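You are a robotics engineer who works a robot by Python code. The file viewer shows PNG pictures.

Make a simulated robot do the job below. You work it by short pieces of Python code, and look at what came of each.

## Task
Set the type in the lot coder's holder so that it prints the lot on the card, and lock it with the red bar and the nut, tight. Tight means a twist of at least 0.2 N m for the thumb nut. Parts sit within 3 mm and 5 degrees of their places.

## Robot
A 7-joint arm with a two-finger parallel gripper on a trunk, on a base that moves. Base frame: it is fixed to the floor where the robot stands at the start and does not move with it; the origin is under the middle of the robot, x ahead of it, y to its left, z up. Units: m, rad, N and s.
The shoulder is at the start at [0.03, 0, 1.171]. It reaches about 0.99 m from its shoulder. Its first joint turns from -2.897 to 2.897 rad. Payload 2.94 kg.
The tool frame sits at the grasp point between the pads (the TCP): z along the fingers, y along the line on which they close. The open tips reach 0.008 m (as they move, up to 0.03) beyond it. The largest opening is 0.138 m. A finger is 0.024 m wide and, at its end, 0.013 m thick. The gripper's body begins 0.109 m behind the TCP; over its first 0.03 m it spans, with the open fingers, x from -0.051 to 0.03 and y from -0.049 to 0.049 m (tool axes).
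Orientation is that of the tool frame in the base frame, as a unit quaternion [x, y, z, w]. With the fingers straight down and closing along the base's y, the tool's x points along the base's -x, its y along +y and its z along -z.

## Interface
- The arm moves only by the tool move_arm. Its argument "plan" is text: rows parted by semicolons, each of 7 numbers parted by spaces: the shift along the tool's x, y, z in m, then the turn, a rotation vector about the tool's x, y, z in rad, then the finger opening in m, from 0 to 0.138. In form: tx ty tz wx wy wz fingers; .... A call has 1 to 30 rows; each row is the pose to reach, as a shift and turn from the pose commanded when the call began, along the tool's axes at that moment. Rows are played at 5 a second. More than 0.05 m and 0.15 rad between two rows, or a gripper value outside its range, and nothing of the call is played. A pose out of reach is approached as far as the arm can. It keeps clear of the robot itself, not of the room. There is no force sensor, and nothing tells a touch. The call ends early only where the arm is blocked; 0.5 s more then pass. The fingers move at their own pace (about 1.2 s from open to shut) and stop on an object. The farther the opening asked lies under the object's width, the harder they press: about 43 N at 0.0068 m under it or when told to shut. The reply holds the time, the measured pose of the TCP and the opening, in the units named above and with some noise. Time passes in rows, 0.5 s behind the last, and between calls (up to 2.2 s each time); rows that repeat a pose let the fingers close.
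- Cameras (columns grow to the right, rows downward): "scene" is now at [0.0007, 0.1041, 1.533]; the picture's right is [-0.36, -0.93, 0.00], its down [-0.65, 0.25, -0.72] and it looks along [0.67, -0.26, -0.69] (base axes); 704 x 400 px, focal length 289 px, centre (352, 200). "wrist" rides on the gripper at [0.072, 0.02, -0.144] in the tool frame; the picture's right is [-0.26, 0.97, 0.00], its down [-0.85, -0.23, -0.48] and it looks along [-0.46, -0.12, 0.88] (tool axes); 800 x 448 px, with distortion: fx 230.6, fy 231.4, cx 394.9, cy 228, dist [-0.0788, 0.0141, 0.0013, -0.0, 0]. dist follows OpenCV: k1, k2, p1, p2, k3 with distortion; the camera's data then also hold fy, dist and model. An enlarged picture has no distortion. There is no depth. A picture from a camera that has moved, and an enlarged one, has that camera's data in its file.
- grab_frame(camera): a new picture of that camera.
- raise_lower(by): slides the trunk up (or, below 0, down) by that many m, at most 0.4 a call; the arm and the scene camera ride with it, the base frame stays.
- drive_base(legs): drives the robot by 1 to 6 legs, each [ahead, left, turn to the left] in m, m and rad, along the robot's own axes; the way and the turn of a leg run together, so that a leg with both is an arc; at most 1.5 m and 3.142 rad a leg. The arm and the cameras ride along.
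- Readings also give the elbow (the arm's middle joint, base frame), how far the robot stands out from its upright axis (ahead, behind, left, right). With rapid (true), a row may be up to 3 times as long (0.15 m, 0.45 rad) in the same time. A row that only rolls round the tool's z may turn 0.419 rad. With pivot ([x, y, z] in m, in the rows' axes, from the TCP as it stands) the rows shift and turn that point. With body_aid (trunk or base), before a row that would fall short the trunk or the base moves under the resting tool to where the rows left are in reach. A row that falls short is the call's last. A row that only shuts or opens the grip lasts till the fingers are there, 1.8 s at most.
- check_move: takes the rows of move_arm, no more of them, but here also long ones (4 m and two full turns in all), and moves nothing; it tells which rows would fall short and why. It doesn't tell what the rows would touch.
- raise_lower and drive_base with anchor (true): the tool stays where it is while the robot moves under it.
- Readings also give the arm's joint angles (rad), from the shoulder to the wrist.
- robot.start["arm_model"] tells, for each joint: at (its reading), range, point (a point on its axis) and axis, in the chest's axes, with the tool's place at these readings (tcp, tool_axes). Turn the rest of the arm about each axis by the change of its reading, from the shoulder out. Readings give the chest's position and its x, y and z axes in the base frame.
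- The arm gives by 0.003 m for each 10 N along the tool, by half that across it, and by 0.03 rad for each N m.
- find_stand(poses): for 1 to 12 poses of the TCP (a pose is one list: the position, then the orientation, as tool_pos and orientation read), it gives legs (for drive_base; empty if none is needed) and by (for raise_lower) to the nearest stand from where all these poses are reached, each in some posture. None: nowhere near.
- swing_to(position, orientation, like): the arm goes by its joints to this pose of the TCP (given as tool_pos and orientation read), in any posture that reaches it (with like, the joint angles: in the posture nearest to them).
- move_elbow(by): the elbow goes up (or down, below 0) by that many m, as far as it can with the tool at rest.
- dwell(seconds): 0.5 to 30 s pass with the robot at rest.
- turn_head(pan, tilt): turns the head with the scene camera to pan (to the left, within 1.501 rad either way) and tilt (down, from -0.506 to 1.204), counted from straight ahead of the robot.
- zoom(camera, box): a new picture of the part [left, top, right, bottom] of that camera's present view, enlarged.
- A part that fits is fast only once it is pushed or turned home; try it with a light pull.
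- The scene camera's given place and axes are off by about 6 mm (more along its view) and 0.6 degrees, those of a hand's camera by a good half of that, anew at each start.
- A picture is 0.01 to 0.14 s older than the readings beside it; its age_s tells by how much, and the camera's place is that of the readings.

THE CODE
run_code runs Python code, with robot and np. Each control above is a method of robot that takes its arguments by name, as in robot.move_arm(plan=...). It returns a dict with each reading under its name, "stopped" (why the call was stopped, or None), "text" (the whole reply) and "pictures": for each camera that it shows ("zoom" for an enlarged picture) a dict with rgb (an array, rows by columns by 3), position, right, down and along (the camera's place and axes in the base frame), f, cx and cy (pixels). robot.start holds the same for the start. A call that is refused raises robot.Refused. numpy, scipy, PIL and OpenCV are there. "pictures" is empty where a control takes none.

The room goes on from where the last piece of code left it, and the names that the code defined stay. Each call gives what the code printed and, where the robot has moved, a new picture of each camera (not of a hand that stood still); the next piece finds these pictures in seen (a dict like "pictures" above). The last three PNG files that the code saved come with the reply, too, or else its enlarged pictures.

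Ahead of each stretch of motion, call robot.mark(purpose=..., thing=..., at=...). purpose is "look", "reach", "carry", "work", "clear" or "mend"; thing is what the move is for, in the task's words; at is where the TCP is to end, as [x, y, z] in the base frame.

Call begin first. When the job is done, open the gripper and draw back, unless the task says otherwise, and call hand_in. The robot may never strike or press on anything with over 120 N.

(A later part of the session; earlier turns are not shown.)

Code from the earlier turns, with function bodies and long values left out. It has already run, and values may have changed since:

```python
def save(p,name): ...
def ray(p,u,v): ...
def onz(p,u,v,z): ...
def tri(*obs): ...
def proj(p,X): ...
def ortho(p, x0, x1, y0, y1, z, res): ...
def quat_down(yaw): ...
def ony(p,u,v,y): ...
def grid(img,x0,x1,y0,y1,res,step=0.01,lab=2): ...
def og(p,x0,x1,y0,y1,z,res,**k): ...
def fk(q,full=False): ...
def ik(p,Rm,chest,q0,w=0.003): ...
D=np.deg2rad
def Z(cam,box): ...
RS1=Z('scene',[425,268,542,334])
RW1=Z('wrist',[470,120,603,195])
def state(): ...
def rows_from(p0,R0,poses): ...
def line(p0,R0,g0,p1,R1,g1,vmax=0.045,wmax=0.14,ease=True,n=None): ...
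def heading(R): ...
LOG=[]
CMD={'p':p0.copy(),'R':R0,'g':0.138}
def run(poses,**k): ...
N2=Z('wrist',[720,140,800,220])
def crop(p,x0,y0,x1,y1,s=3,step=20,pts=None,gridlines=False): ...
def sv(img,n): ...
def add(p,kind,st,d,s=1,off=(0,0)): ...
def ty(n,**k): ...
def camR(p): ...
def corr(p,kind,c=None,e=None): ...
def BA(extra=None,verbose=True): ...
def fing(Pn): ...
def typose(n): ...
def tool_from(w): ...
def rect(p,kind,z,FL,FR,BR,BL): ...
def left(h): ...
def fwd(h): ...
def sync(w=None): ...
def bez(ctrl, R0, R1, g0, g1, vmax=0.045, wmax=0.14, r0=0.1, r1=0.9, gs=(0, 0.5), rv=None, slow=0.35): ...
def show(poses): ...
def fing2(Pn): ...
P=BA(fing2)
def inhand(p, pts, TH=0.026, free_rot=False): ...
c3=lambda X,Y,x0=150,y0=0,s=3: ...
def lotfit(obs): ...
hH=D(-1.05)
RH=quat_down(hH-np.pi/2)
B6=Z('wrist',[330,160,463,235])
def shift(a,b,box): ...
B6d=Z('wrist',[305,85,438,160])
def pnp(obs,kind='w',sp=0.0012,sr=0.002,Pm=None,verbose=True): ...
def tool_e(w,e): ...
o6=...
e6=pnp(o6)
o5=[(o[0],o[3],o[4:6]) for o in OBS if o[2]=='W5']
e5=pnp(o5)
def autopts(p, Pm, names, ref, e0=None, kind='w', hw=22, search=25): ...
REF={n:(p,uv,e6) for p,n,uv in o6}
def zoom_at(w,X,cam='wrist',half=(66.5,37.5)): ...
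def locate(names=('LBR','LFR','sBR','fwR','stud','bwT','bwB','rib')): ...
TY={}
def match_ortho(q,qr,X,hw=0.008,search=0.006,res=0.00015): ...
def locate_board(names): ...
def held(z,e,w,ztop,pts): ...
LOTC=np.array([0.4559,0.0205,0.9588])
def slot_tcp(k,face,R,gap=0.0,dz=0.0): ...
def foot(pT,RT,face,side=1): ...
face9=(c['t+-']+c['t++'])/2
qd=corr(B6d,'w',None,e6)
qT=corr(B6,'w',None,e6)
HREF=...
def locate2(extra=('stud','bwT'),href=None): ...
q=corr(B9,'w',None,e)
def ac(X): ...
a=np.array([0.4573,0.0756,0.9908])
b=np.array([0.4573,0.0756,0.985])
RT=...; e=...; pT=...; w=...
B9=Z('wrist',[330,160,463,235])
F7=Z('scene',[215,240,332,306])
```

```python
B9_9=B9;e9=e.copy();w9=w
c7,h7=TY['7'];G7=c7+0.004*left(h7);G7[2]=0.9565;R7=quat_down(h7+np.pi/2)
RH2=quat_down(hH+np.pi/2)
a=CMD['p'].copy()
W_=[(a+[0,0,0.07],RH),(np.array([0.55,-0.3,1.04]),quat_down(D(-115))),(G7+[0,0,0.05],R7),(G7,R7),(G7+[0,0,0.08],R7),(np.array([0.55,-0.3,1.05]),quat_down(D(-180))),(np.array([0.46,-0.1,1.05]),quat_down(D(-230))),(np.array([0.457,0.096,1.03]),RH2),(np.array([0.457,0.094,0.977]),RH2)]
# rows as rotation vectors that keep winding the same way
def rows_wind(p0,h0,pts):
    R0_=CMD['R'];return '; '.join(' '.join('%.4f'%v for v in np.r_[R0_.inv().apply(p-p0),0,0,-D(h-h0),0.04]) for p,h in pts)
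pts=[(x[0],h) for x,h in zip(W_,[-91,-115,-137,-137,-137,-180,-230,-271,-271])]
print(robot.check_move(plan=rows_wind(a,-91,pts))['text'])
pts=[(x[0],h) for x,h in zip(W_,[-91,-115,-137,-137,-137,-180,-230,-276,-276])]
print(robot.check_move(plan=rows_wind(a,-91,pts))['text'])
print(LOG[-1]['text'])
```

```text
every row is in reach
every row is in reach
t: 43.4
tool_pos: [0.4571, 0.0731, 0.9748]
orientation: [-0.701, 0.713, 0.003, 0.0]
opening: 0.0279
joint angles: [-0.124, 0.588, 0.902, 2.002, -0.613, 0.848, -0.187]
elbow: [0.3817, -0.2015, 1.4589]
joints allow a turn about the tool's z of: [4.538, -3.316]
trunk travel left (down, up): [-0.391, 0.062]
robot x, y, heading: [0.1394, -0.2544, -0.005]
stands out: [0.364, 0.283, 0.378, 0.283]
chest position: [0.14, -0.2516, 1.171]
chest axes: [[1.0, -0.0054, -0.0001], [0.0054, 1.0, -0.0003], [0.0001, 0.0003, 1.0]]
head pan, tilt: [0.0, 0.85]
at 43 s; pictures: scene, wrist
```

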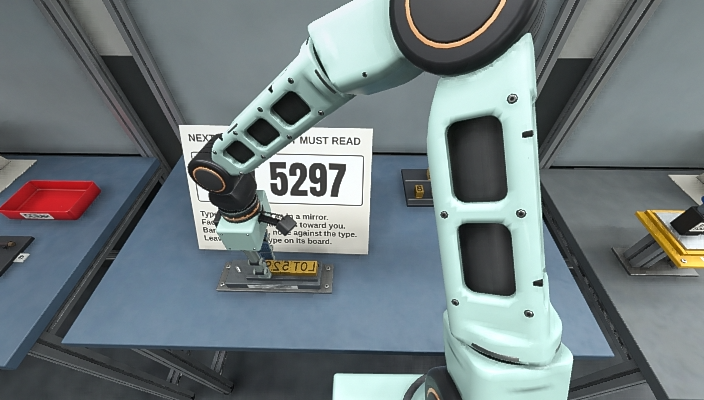

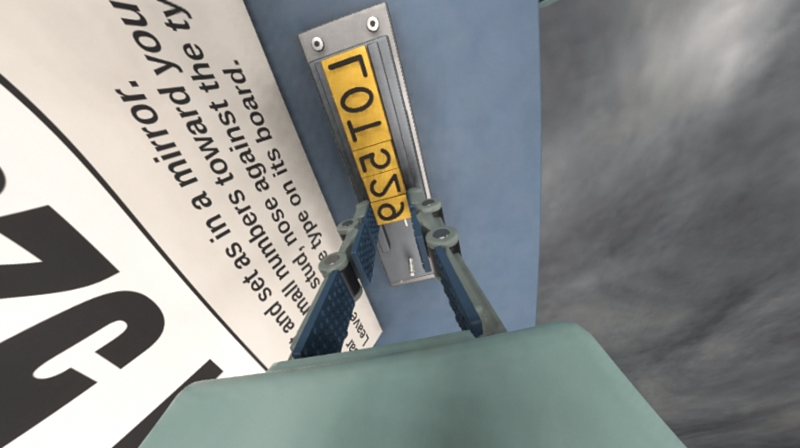

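```python
a=CMD['p']+[0,0.0002,-0.001]
robot.mark(purpose="clear",thing="type 9",at=list(a+[0,0,0.06]))
r=run([(a,RH,0.018),(a,RH,0.038)])
CMD['p']=CMD['p']+[-0.0002,0.001,0.001];a=CMD['p'].copy()
H7=np.array([G7[0],G7[1],0.985])
robot.mark(purpose="reach",thing="type 7",at=list(H7))
poses=bez([a,a+[0,0,0.075],[0.47,-0.15,1.05],[0.60,-0.34,1.05],H7+[0,0,0.05],H7],RH,R7,0.038,0.038)
r=run(poses)
w,e,pT,RT=locate_board('76038')
sv(crop(Z('scene',[215,240,332,306]),100,60,650,260,2,20),'z2.png')
```

```text
t 44.1 stopped None pos [0.4571, 0.071, 0.9754] open 0.038 head -90.97
  err mm [-0.2 -0.5 -0.8] rot err deg [-0.3212  0.3271  0.0775] q [-0.133, 0.592, 0.897, 2.0, -0.616, 0.855, -0.183] chest [0.1399, -0.252, 1.171]
t 48.0 stopped None pos [0.7269, -0.3969, 0.9842] open 0.038 head -136.93
  err mm [ 0.1008 -0.0159 -0.8   ] rot err deg [-0.0841  0.2133  0.043 ] q [0.648, 0.819, 0.642, 1.424, -0.524, 1.075, -0.663] chest [0.1399, -0.2519, 1.1711]
7 0.92 [0.2 0.6 0. ] | 6 0.97 [0.1 0.6 0. ] | 0 0.97 [0.2 0.6 0. ] | 3 0.53 [-0.1  0.8  0. ] | 8 0.93 [0.3 0.8 0. ] | 
pnp world shift mm [-0.1421 -0.4816 -0.1289] rot deg [-0.0532 -0.0013  0.0425] res px [ 0.1  0.2 -0.1  0.1 -0.  -0.2 -0.1 -0.1]
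TRUE tool [ 0.7258 -0.3958  0.9842] head -136.98 vs cmd mm [-0.9614  1.0848 -0.7986] [ 0.0305  0.2329 -0.0129]
at 48 s; pictures: scene, wrist, z2.png
```

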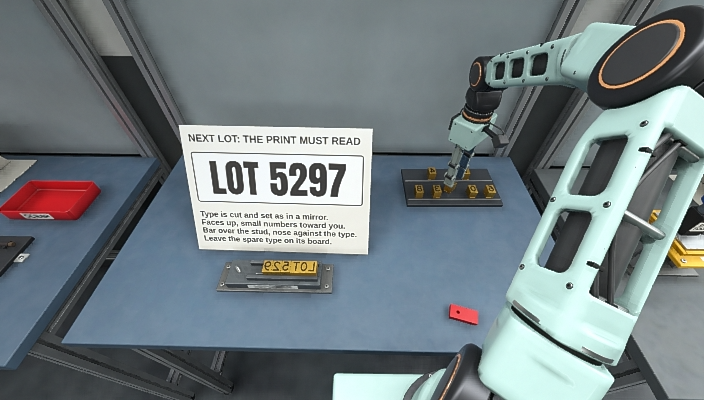

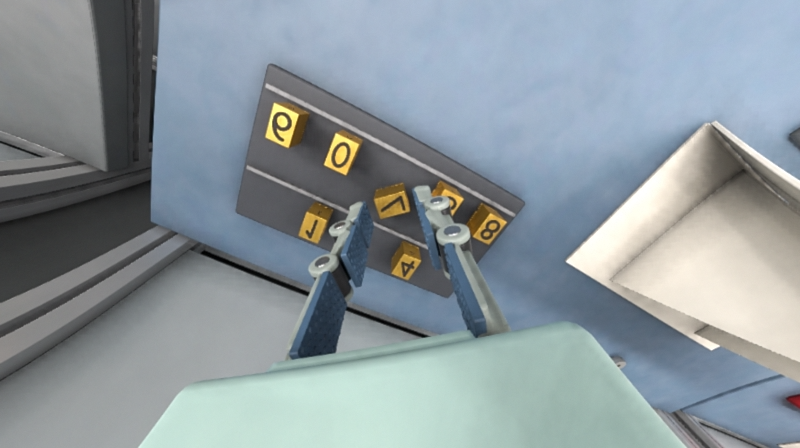

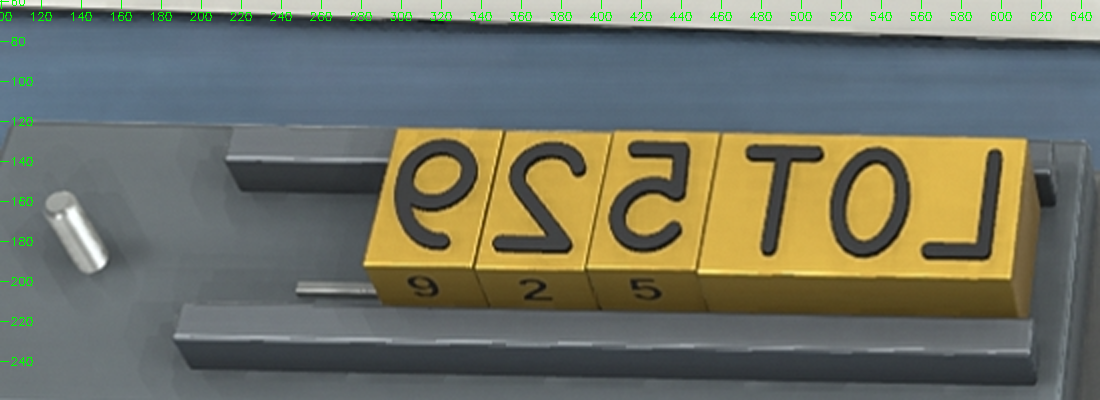

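```python
N7=Z('wrist',[560,325,693,400]);eN7=e.copy();save(N7,'z2.png')
CMD['p']=pT.copy()
robot.mark(purpose="reach",thing="type 7",at=list(G7))
r=run(line(CMD['p'],R7,0.038,G7,R7,0.038,n=3)+[(G7,R7,0.018)])
w,e,pT,RT=locate_board('608')
B8=Z('wrist',[330,160,463,235])
sv(crop(B8,150,100,600,448,3,20),'z1.png')
```

```text
t 49.7 stopped None pos [0.7258, -0.3994, 0.9546] open 0.0282 head -136.93
  err mm [-0.9992 -2.5159 -1.9   ] rot err deg [-0.0841  0.2133  0.043 ] q [0.653, 0.862, 0.641, 1.44, -0.562, 1.028, -0.644] chest [0.1399, -0.2519, 1.1712]
6 0.96 [ 0.2 -1.7  0. ] | 0 0.96 [ 0.1 -1.6  0. ] | 8 0.9 [-0.  -1.8  0. ] | 
pnp world shift mm [-0.1104  1.4678  0.0244] rot deg [ 0.0718  0.0017 -0.0368] res px [ 0.   0.1  0.  -0.1 -0.   0.1]
TRUE tool [ 0.7254 -0.3985  0.9569] head -136.93 vs cmd mm [-1.4398 -1.6189  0.381 ] [-0.0154  0.1833  0.0422]
at 50 s; pictures: scene, wrist, z2.png, z1.png
```

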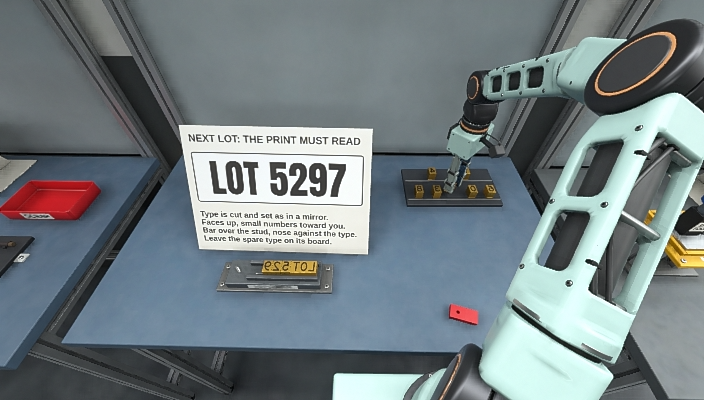

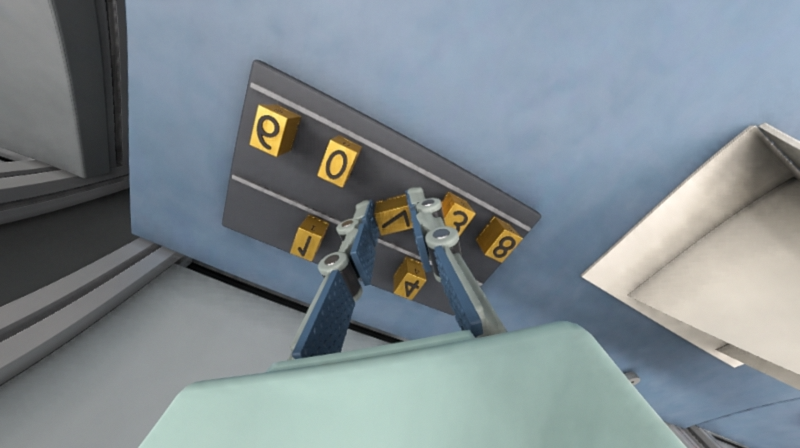

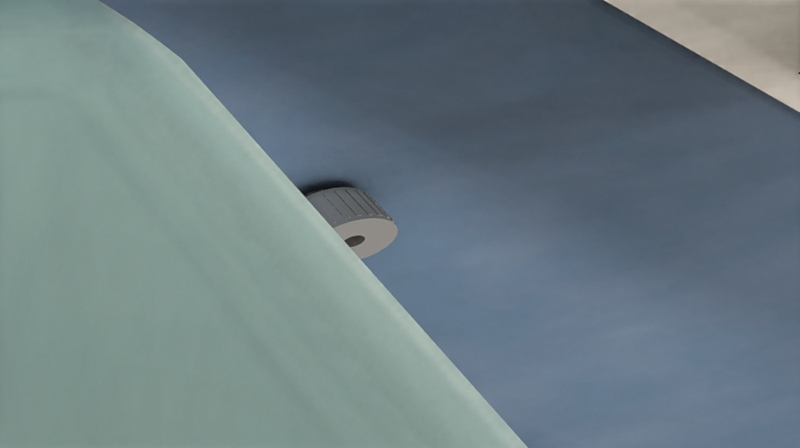

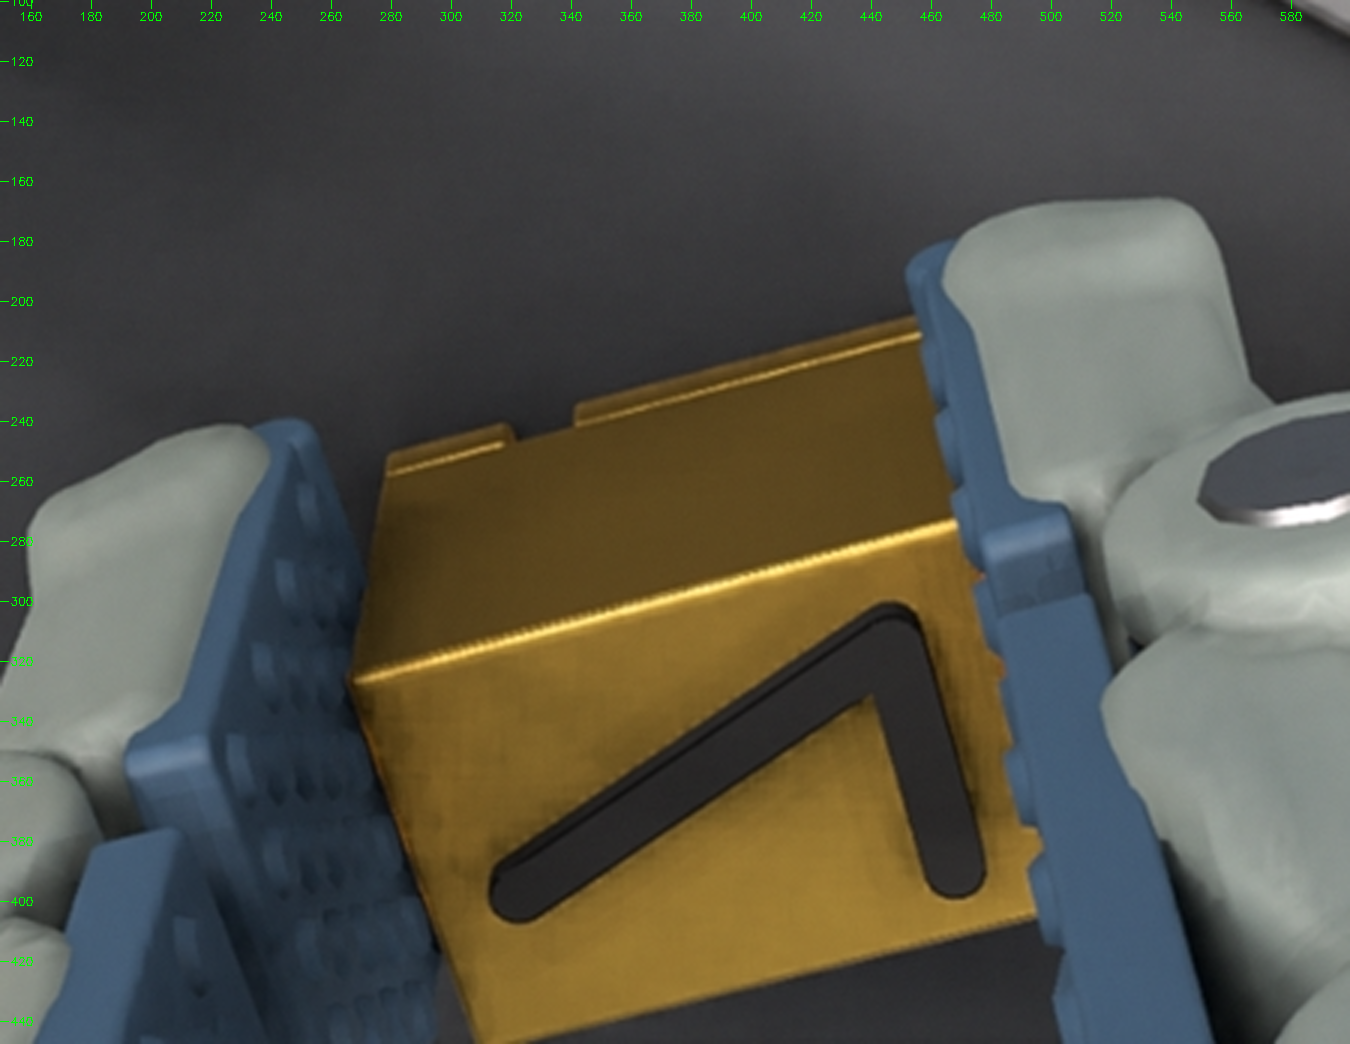

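```python
c=held(B8,e,w,0.9396,{'t+-':c3(350,683,150,100),'t+e':c3(957,522,150,100),'t--':c3(481,1046,150,100)})
face7=np.array([c['t+-'][0]-0.0196,c['t+-'][1]+0.0139,c['t+-'][2]]);print(face7)
print('nut',tri((corr(N7,'w',None,eN7),354,240),(corr(N2,'w'),797,235)),onz(corr(N7,'w',None,eN7),354,240,0.914),onz(corr(N2,'w'),797,235,0.914))
H=slot_tcp(3,face7,RH2,gap=0.004,dz=0.024);print(H,slot_tcp(3,face7,RH2))
CMD['p']=pT.copy();p=pT.copy()
Hc=H+[0,0,0.002]
poses=bez([p,p+[0,0,0.10],[0.56,-0.32,1.055],[0.455,-0.15,1.055],Hc+[0,0.002,0.05],Hc],CMD['R'],RH2,0.018,0.018,r0=0.08,r1=0.88)
show(poses)
print(robot.check_move(plan=rows_from(CMD['p'],CMD['R'],poses))['text'])
robot.mark(purpose="carry",thing="type 7",at=list(slot_tcp(3,face7,RH2)))
r=run(poses)
B9=Z('wrist',[330,160,463,235])
```

```text
{'t+-': array([  3.48, -13.87,  17.26]), 't+e': array([ 3.65, 13.43, 17.32]), 't--': array([-15.49, -13.76,  17.21])}
[-0.0161  0.      0.0173]
nut (array([0.8246, 0.1124, 0.9132]), array([0.0003, 0.0003])) [0.8239 0.1108 0.914 ] [0.8244 0.1105 0.914 ]
[0.4573 0.1006 1.0001] [0.4573 0.0966 0.9761]
[ 0.7245 -0.3981  0.9767] -137.0 0.018
[ 0.7186 -0.3953  1.0059] -137.0 0.018
[ 0.6962 -0.3846  1.0401] -142.7 0.018
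[ 0.6615 -0.3682  1.0547] -150.7 0.018
[ 0.629  -0.3523  1.0558] -158.7 0.018
[ 0.6008 -0.3351  1.0555] -166.7 0.018
[ 0.5761 -0.3162  1.0553] -174.7 0.018
[ 0.5544 -0.2958  1.0552] 177.3 0.018
[ 0.5353 -0.2742  1.0551] 169.3 0.018
[ 0.5182 -0.2514  1.055 ] 161.3 0.018
[ 0.5031 -0.2276  1.055 ] 153.3 0.018
[ 0.4901 -0.2025  1.055 ] 145.3 0.018
[ 0.4792 -0.1759  1.0548] 137.3 0.018
[ 0.4705 -0.1478  1.0547] 129.3 0.018
[ 0.4638 -0.1179  1.0545] 121.3 0.018
[ 0.4591 -0.086   1.0542] 113.3 0.018
[ 0.4566 -0.051   1.0538] 105.3 0.018
[ 0.4563 -0.0116  1.0533] 97.3 0.018
[0.4567 0.0328 1.0496] 89.8 0.018
[0.4571 0.0735 1.0386] 89.0 0.018
[0.4573 0.096  1.0205] 89.0 0.018
[0.4573 0.1006 1.0021] 89.0 0.018
every row is in reach
t 57.1 stopped None pos [0.4607, 0.1048, 1.0006] open 0.0282 head 89.03
  err mm [ 3.3636  4.1961 -1.4623] rot err deg [-0.2438 -0.0788  0.0775] q [-1.855, 1.206, -1.571, 1.89, 1.22, 1.459, 1.567] chest [0.1402, -0.2513, 1.1718]
at 57 s; pictures: scene, wrist, 202_zoom.png
```

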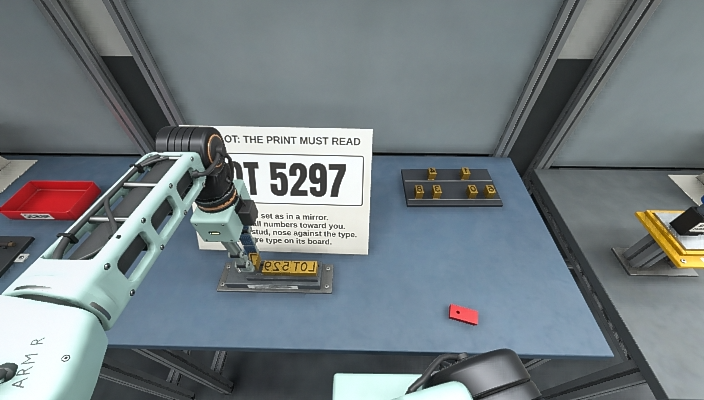

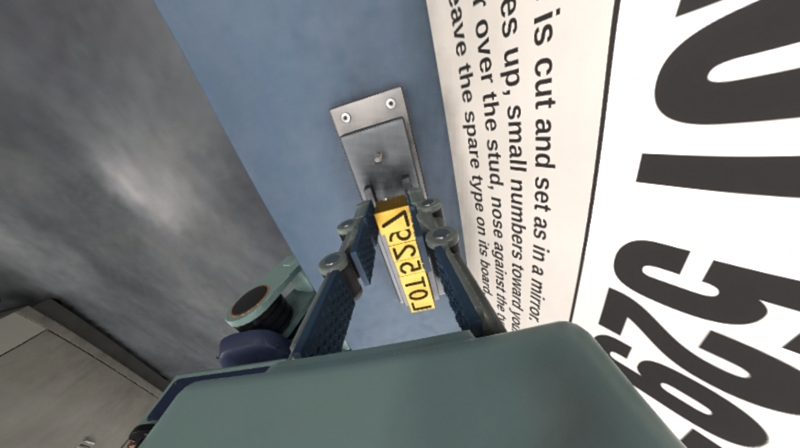

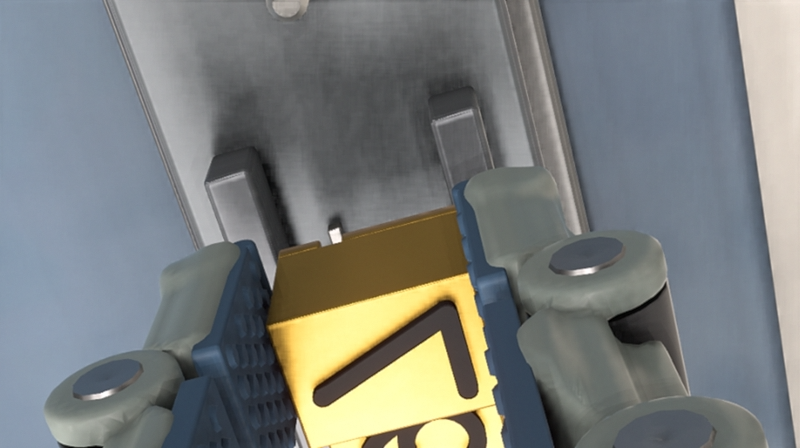

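```python
print(LOG[-1]['text'])
W10=seen['wrist'];B10=B9
B10a=Z('wrist',[312,135,445,210]);B10b=Z('wrist',[305,78,438,153]);B10c=Z('wrist',[345,235,478,317])
sv(crop(B10a,250,50,650,448,3,20),'z1.png');sv(crop(B10b,100,0,700,448,2,20),'z2.png');sv(crop(B10c,150,0,650,448,2,20),'z3.png')
```

```text
t: 57.1
tool_pos: [0.4607, 0.1048, 1.0006]
orientation: [0.713, 0.701, -0.001, 0.002]
opening: 0.0282
joint angles: [-1.855, 1.206, -1.571, 1.89, 1.22, 1.459, 1.567]
elbow: [0.1099, 0.0809, 1.2987]
joints allow a turn about the tool's z of: [1.396, -6.283]
trunk travel left (down, up): [-0.391, 0.062]
robot x, y, heading: [0.1394, -0.2545, -0.005]
stands out: [0.366, 0.283, 0.456, 0.283]
chest position: [0.1402, -0.2513, 1.1718]
chest axes: [[1.0, -0.0055, 0.0], [0.0055, 1.0, -0.0001], [0.0, 0.0001, 1.0]]
head pan, tilt: [0.0, 0.85]
at 57 s; pictures: z1.png, z2.png, z3.png
```

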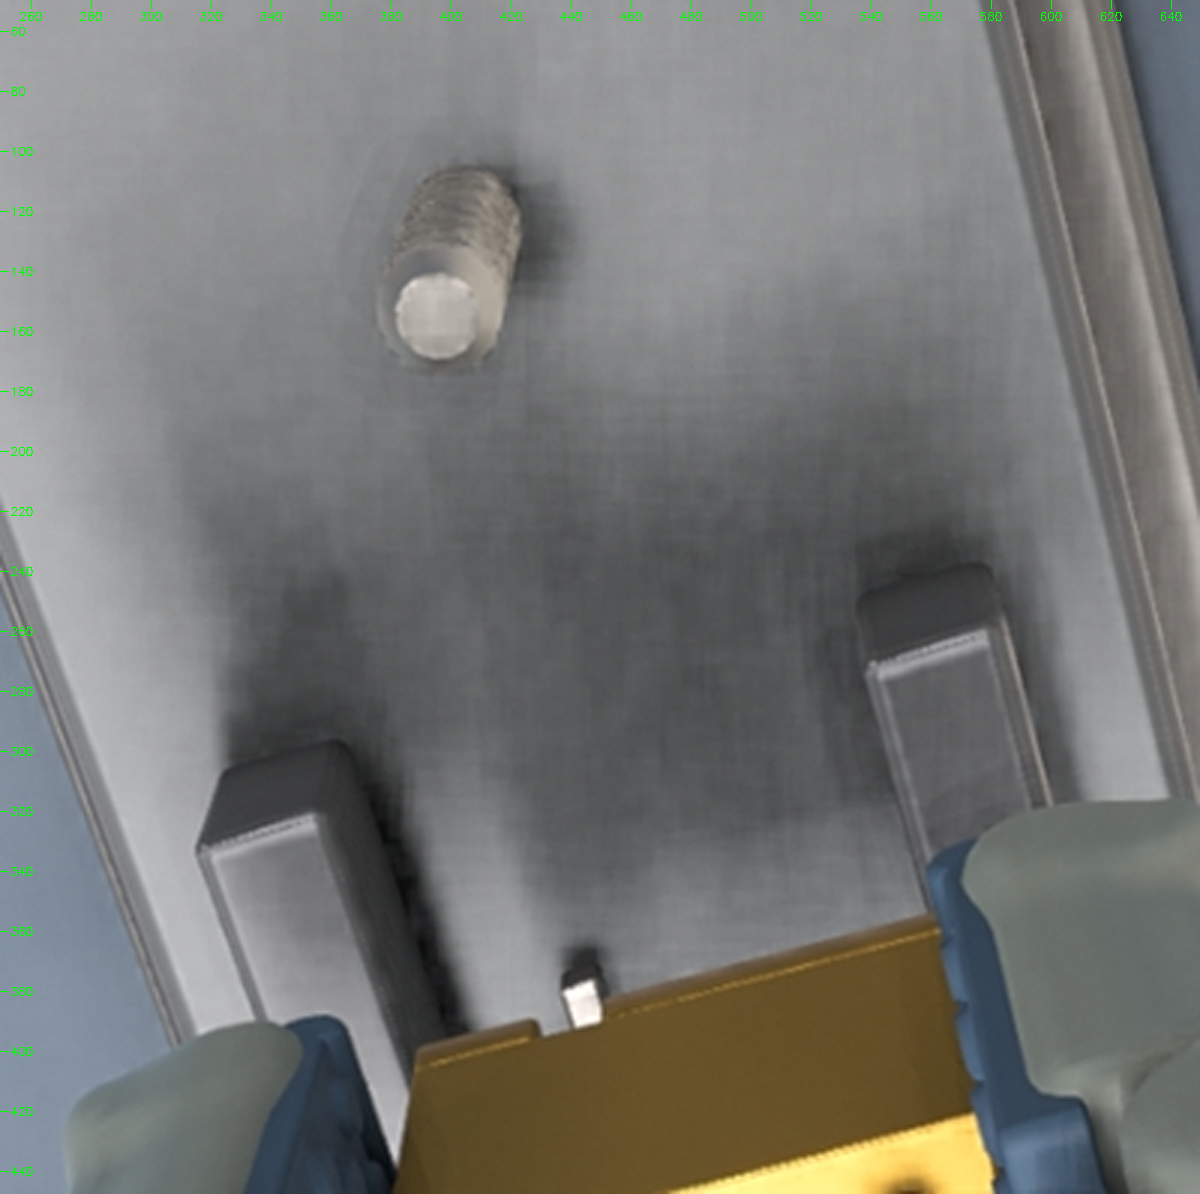

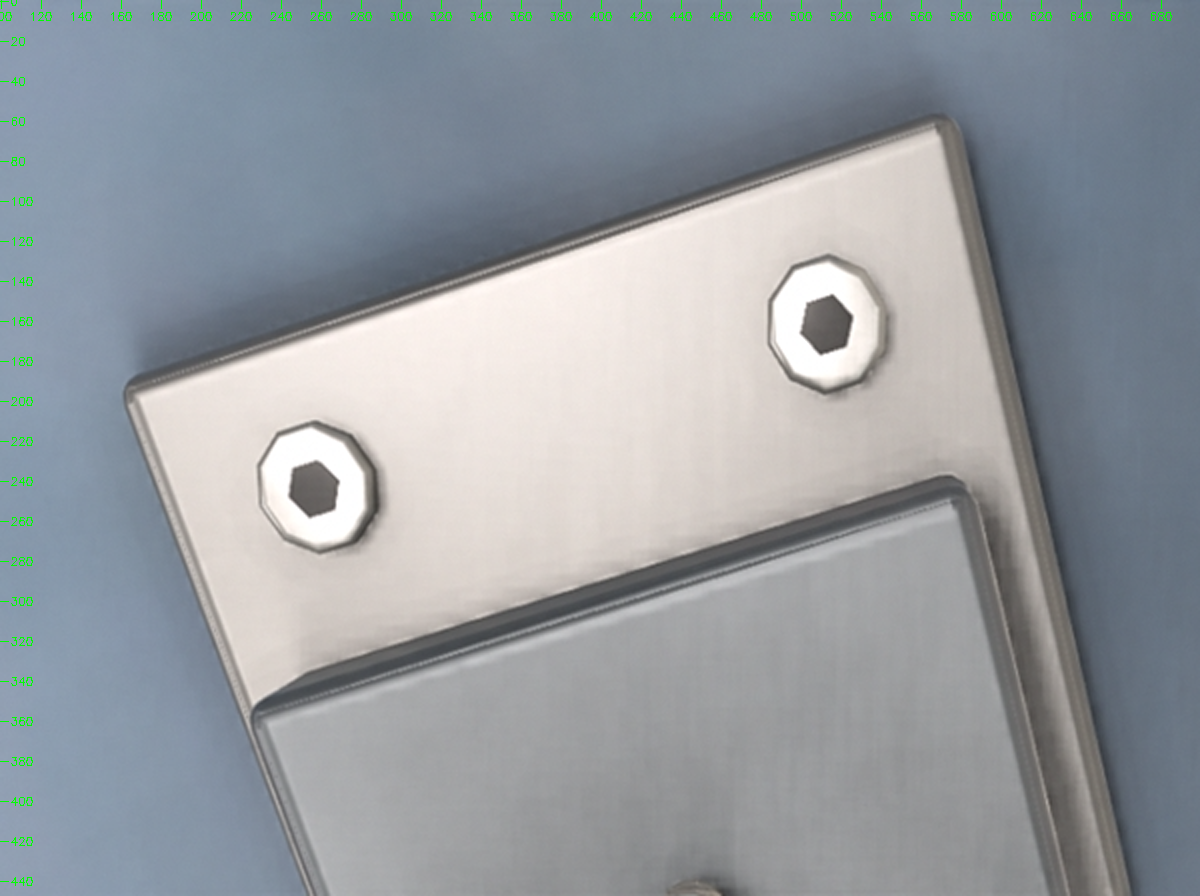

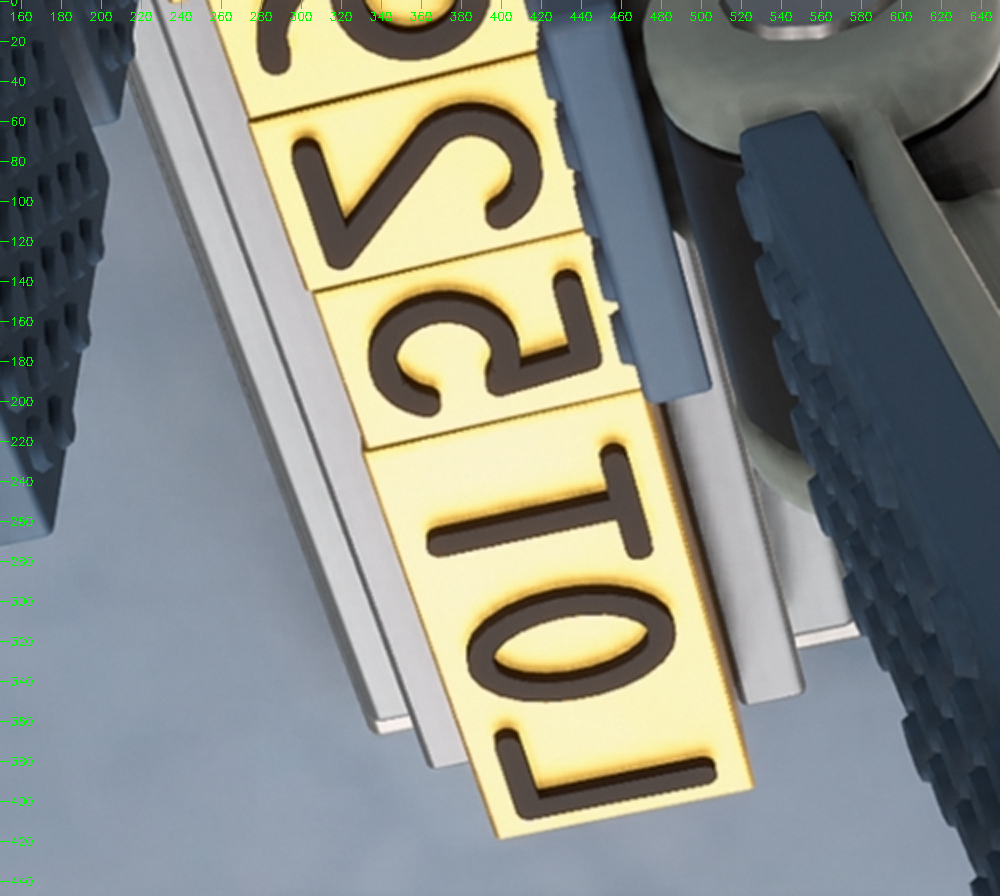

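```python
o10=[(B10a,n,c3(*uv,250,50,3)) for n,uv in {'stud':(437,316),'bwT':(867,667),'bwB':(858,598),'rib':(580,984)}.items()]+[(B10c,n,c3(*uv,150,0,2)) for n,uv in {'LFL':(363,452),'LFR':(497,840),'LBR':(755,789)}.items()]
e10=pnp(o10)
pT,RT=tool_e(W10,e10);print(pT,heading(RT),np.rad2deg((RT*RH2.inv()).as_rotvec()));foot(pT,RT,face7,-1)
for n in ('stud','bwT','bwB','rib','LFL','LFR','LBR'):
    ob=[(corr(p,'w',None,ee),*uv) for oo,ee in((o5,e5),(o6,e6),(o10,e10)) for p,m,uv in oo if m==n]
    print(n,P[n],*tri(*ob))
qb=corr(B10b,'w',None,e10);qa=corr(B10a,'w',None,e10)
sFL=onz(qb,*c3(314,489,100,0,2),0.9128);sBL=onz(qb,*c3(826,324,100,0,2),0.9128);print(ac(sFL),ac(sBL),ac(P['sBR']))
print('fw inner',ac(onz(qa,*c3(320,813,250,50,3),0.9448)),'bw inner',ac(onz(qa,*c3(867,667,250,50,3),0.9448)),'stud',ac(P['stud']))
```

```text
pnp world shift mm [-0.0374 -1.2753  1.2055] rot deg [ 0.1019  0.0629 -0.0251] res px [ 0.5 -0.5  0.4  1.1 -0.2 -3.9 -0.8  2.3 -0.4  0.8  0.1 -1.1  0.3 -0.1]
[0.4598 0.1036 1.0018] 88.87853205813606 [-0.1583  0.0881 -0.0716]
foot: across -11.59 along 66.94 above wall 13.82
foot: across 16.21 along 66.91 above wall 13.77
foot: across -11.56 along 86.74 above wall 13.76
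foot: across 16.24 along 86.71 above wall 13.72
stud [0.458  0.1405 0.9543] [0.458  0.1405 0.9544] [0.0001 0.     0.0001]
bwT [0.4721 0.1156 0.9451] [0.4721 0.1158 0.9449] [0. 0. 0.]
bwB [0.4721 0.1164 0.9321] [0.472  0.1159 0.9328] [0.0001 0.     0.0001]
rib [0.4511 0.0999 0.9356] [0.4512 0.1001 0.9351] [0.     0.0001 0.0001]
LFL [0.4417 0.0206 0.9588] [0.4417 0.0206 0.9587] [0.     0.0001 0.0001]
LFR [ 0.4406 -0.0355  0.9581] [ 0.4406 -0.0355  0.9584] [0. 0. 0.]
LBR [ 0.4689 -0.036   0.9585] [ 0.4688 -0.036   0.9585] [0. 0. 0.]
[-22.2391 157.9265 -32.    ] [ 21.7722 157.9874 -32.    ] [ 21.8368 -77.3585 -31.9708]
fw inner [-14.9619  95.7139   0.    ] bw inner [14.4401 95.5029  0.    ] stud [ -0.0981 120.049    9.5105]
at 57 s; pictures: none, as the robot has not moved
```

```python
P['sFL'],P['sBL']=sFL,sBL;P['bwB']=np.array([0.472,0.1159,0.9328]);P['rib']=np.array([0.4512,0.1001,0.9351]);P['stud']=np.array([0.458,0.1405,0.9544])
qc=corr(B10c,'w',None,e10)
HREF2=[('L',HREF[0][1],qc,0.008),('T',HREF[1][1],qc,0.008),('sFL',sFL,qb,0.005),('sBL',sBL,qb,0.005),('stud',P['stud'],qa,0.0028)]
CMD['p']=pT.copy()
a=np.array([0.4575,0.0996,0.9908])
r=run([(a+[0,0.0005,0.004],RH2,0.018),(a,RH2,0.018)])
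w,e,pT,RT=locate2(None,HREF2);foot(pT,RT,face7,-1)
B9=Z('wrist',[330,160,463,235])
sv(crop(B9,150,50,600,448,3,20),'z1.png')
```

```text
t 58.5 stopped None pos [0.4563, 0.0977, 0.9877] open 0.0282 head 89.03
  err mm [-1.2 -1.9 -3.1] rot err deg [-0.2438 -0.0788  0.0775] q [-1.862, 1.213, -1.555, 1.927, 1.236, 1.435, 1.545] chest [0.1402, -0.2515, 1.1718]
L 1.0 [0.9 2.5 0. ] | T 1.0 [0.7 2.5 0. ] | sFL 0.98 [0.9 1.8 0. ] | sBL 0.98 [0.7 1.9 0. ] | stud 0.91 [0.7 2.1 0. ] | 
pnp world shift mm [-0.4576 -2.0772  0.6783] rot deg [ 0.0398  0.0612 -0.0326] res px [-0.4 -0.1  0.4 -0.  -0.4 -0.2  0.1  0.1  0.2  0.2]
TRUE tool [0.4562 0.0967 0.9901] head 88.89 vs cmd mm [-1.2653 -2.8601 -0.7206] [-0.1817 -0.0091 -0.0552]
foot: across -14.94 along 59.99 above wall 2.07
foot: across 12.86 along 59.97 above wall 2.07
foot: across -14.92 along 79.79 above wall 2.00
foot: across 12.88 along 79.77 above wall 2.01
at 59 s; pictures: scene, wrist, z1.png
```

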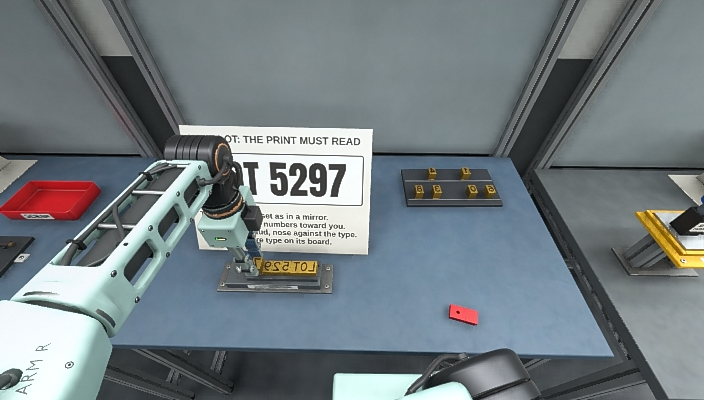

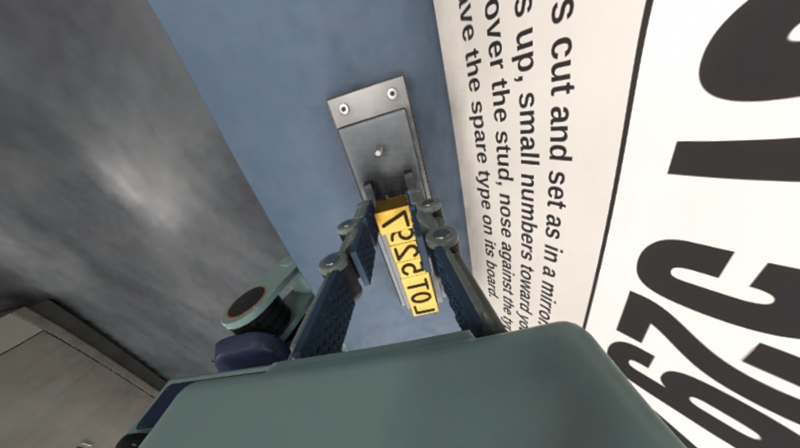

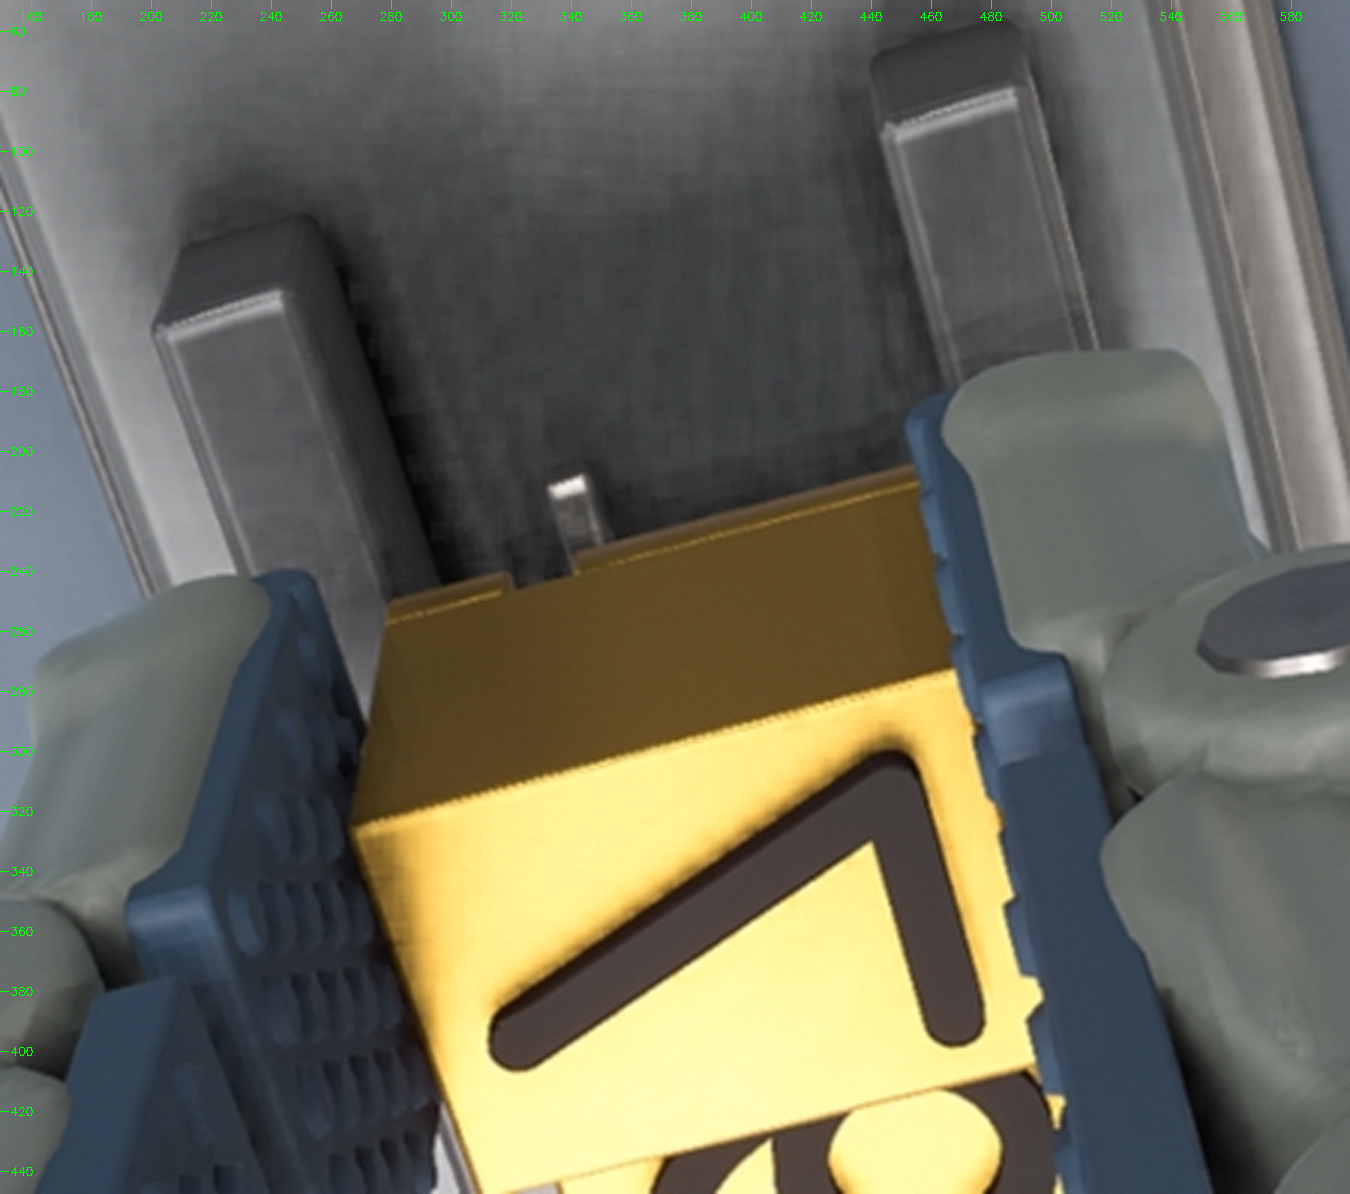

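```python
CMD['p']=pT.copy()
a=np.array([0.4571,0.0977,0.9893]);b=np.array([0.4571,0.0977,0.984])
r=run([(a,RH2,0.018),(b,RH2,0.018)])
w,e,pT,RT=locate2(None,HREF2);foot(pT,RT,face7,-1)
if pT[2]<0.9858:
    CMD['p'][2]=pT[2];zf=0.9755;dy=pT[1]-CMD['p'][1];CMD['p'][1]=pT[1]
    r=run([(np.array([0.4571,pT[1],0.9795]),RH2,0.018),(np.array([0.4571,min(pT[1],0.0975),zf+0.0003]),RH2,0.018),(np.array([0.4571,0.0948,zf]),RH2,0.018)])
    w,e,pT,RT=locate2(None,HREF2);foot(pT,RT,face7,-1)
B9=Z('wrist',[330,175,463,250]);F7=Z('scene',[215,240,332,306])
sv(crop(B9,150,0,600,448,2,20),'z1.png');sv(crop(F7,100,60,550,260,3,20),'z2.png')
```

```text
t 59.3 stopped None pos [0.4571, 0.0992, 0.9807] open 0.0282 head 89.11
  err mm [ 0.   1.5 -3.3] rot err deg [-0.2407  0.2452  0.1592] q [-1.854, 1.22, -1.538, 1.922, 1.246, 1.426, 1.545] chest [0.14, -0.2515, 1.1718]
L 1.0 [2.7 4.7 0. ] | T 0.99 [1.1 4.1 0. ] | sFL 0.97 [1.  1.4 0. ] | sBL 0.96 [0.5 1.6 0. ] | stud 0.93 [1.  2.1 0. ] | 
pnp world shift mm [-0.4784 -1.5041  2.6062] rot deg [-0.049   0.0109 -0.2059] res px [-6.   0.9  2.  -0.8 -0.1 -0.1  0.  -0.1  0.1  0.2]
TRUE tool [0.4574 0.0982 0.983 ] head 88.82 vs cmd mm [ 0.3032  0.4834 -0.9727] [-0.2066  0.2359 -0.1318]
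foot: across -14.00 along 61.45 above wall -4.92
foot: across 13.80 along 61.39 above wall -5.03
foot: across -13.96 along 81.25 above wall -4.99
foot: across 13.84 along 81.19 above wall -5.10
t 60.1 stopped None pos [0.4577, 0.0967, 0.9749] open 0.0282 head 89.03
  err mm [ 0.6  1.9 -0.6] rot err deg [0.0015 0.1621 0.0775] q [-1.852, 1.222, -1.524, 1.937, 1.258, 1.41, 1.529] chest [0.14, -0.2511, 1.1718]
L 0.99 [1.4 2.  0. ] | T 0.99 [-0.3  1.9  0. ] | sFL 0.98 [-0.2  0.9  0. ] | sBL 0.98 [-0.4  0.9  0. ] | stud 0.9 [-0.3  1.1  0. ] | 
pnp world shift mm [ 0.5748 -0.7873  0.8869] rot deg [-0.0596  0.0377 -0.1061] res px [-7.9  0.6  1.8 -0.5 -0.1  0.2 -0.2 -0.2  0.3 -0. ]
TRUE tool [0.4573 0.0958 0.9759] head 88.90 vs cmd mm [0.2386 1.0059 0.4281] [-0.0722  0.2018 -0.0545]
foot: across -13.98 along 59.16 above wall -12.06
foot: across 13.82 along 59.13 above wall -12.16
foot: across -13.96 along 78.96 above wall -12.09
foot: across 13.84 along 78.93 above wall -12.19
at 60 s; pictures: scene, wrist, z1.png, z2.png
```

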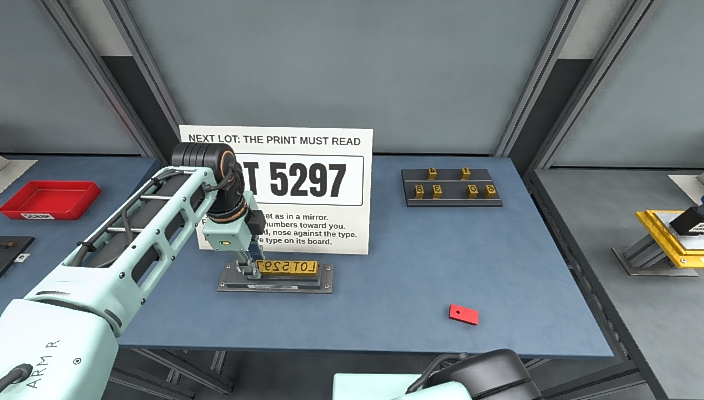

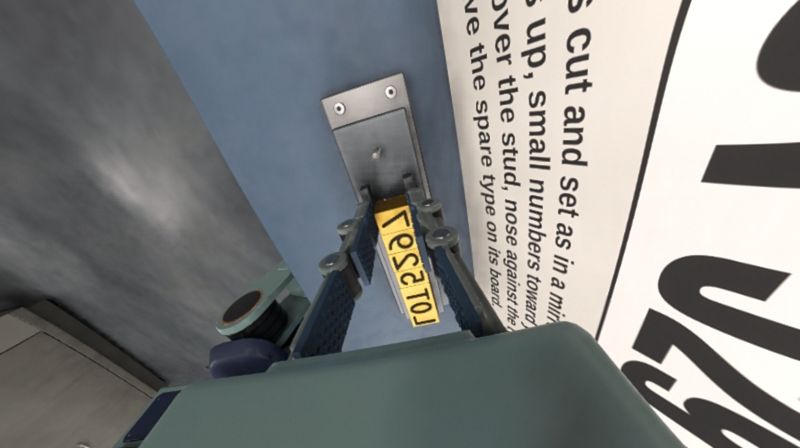

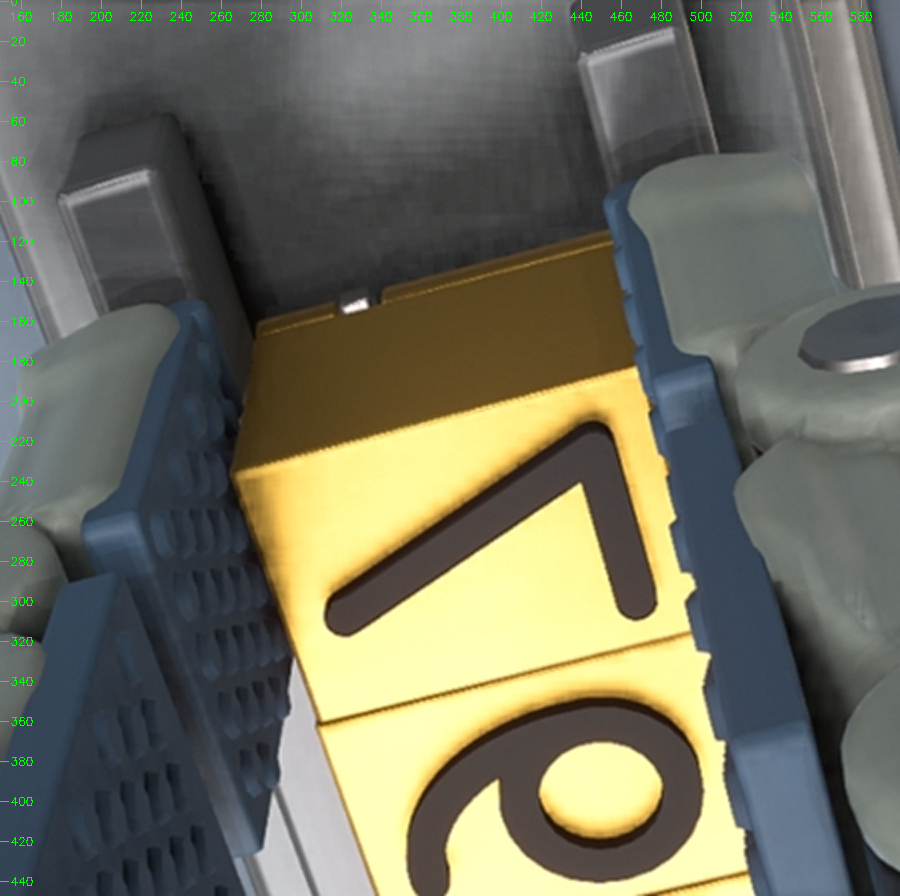

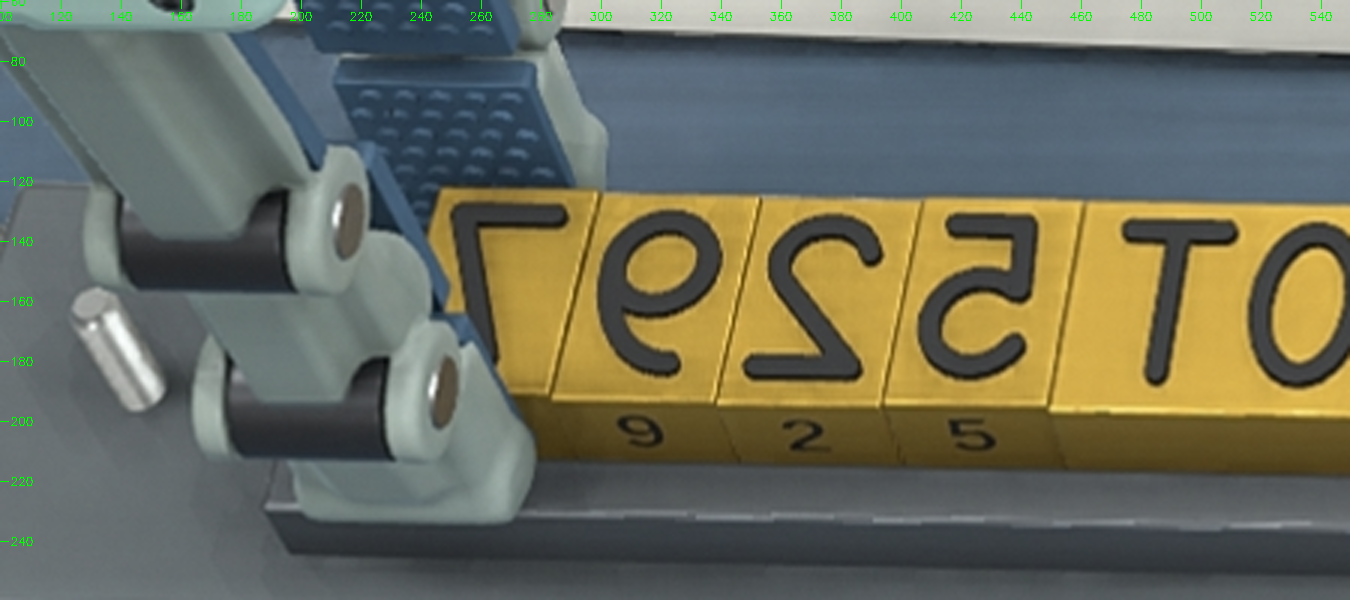

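```python
z=zoom_at(w,HREF2[0][1]);q=corr(z,'w',None,e)
print({k:v for k,v in z.items() if k!='rgb'})
a=crop(z,150,0,650,448,1,50,[proj(q,P[n]) for n in('LFR','LBR','LFL','LBL')])
sv(a,'z1.png')
RS2=Z('scene',[405,282,522,348])
sv(np.vstack([crop(RS1,230,120,470,270,4,20),crop(RS2,230,120,470,270,4,20)]),'z2.png')
sv(crop(RW1,260,140,520,310,4,20),'z3.png')
```

```text
{'position': array([0.478 , 0.168 , 1.1188]), 'right': array([ 0.9605, -0.2783, -0.0037]), 'down': array([-0.2431, -0.845 ,  0.4762]), 'along': array([-0.1357, -0.4566, -0.8793]), 'f': 1305.8, 'cx': 224.9, 'cy': -306.3, 'age_s': 0.05}
at 60 s; pictures: z1.png, z2.png, z3.png
```

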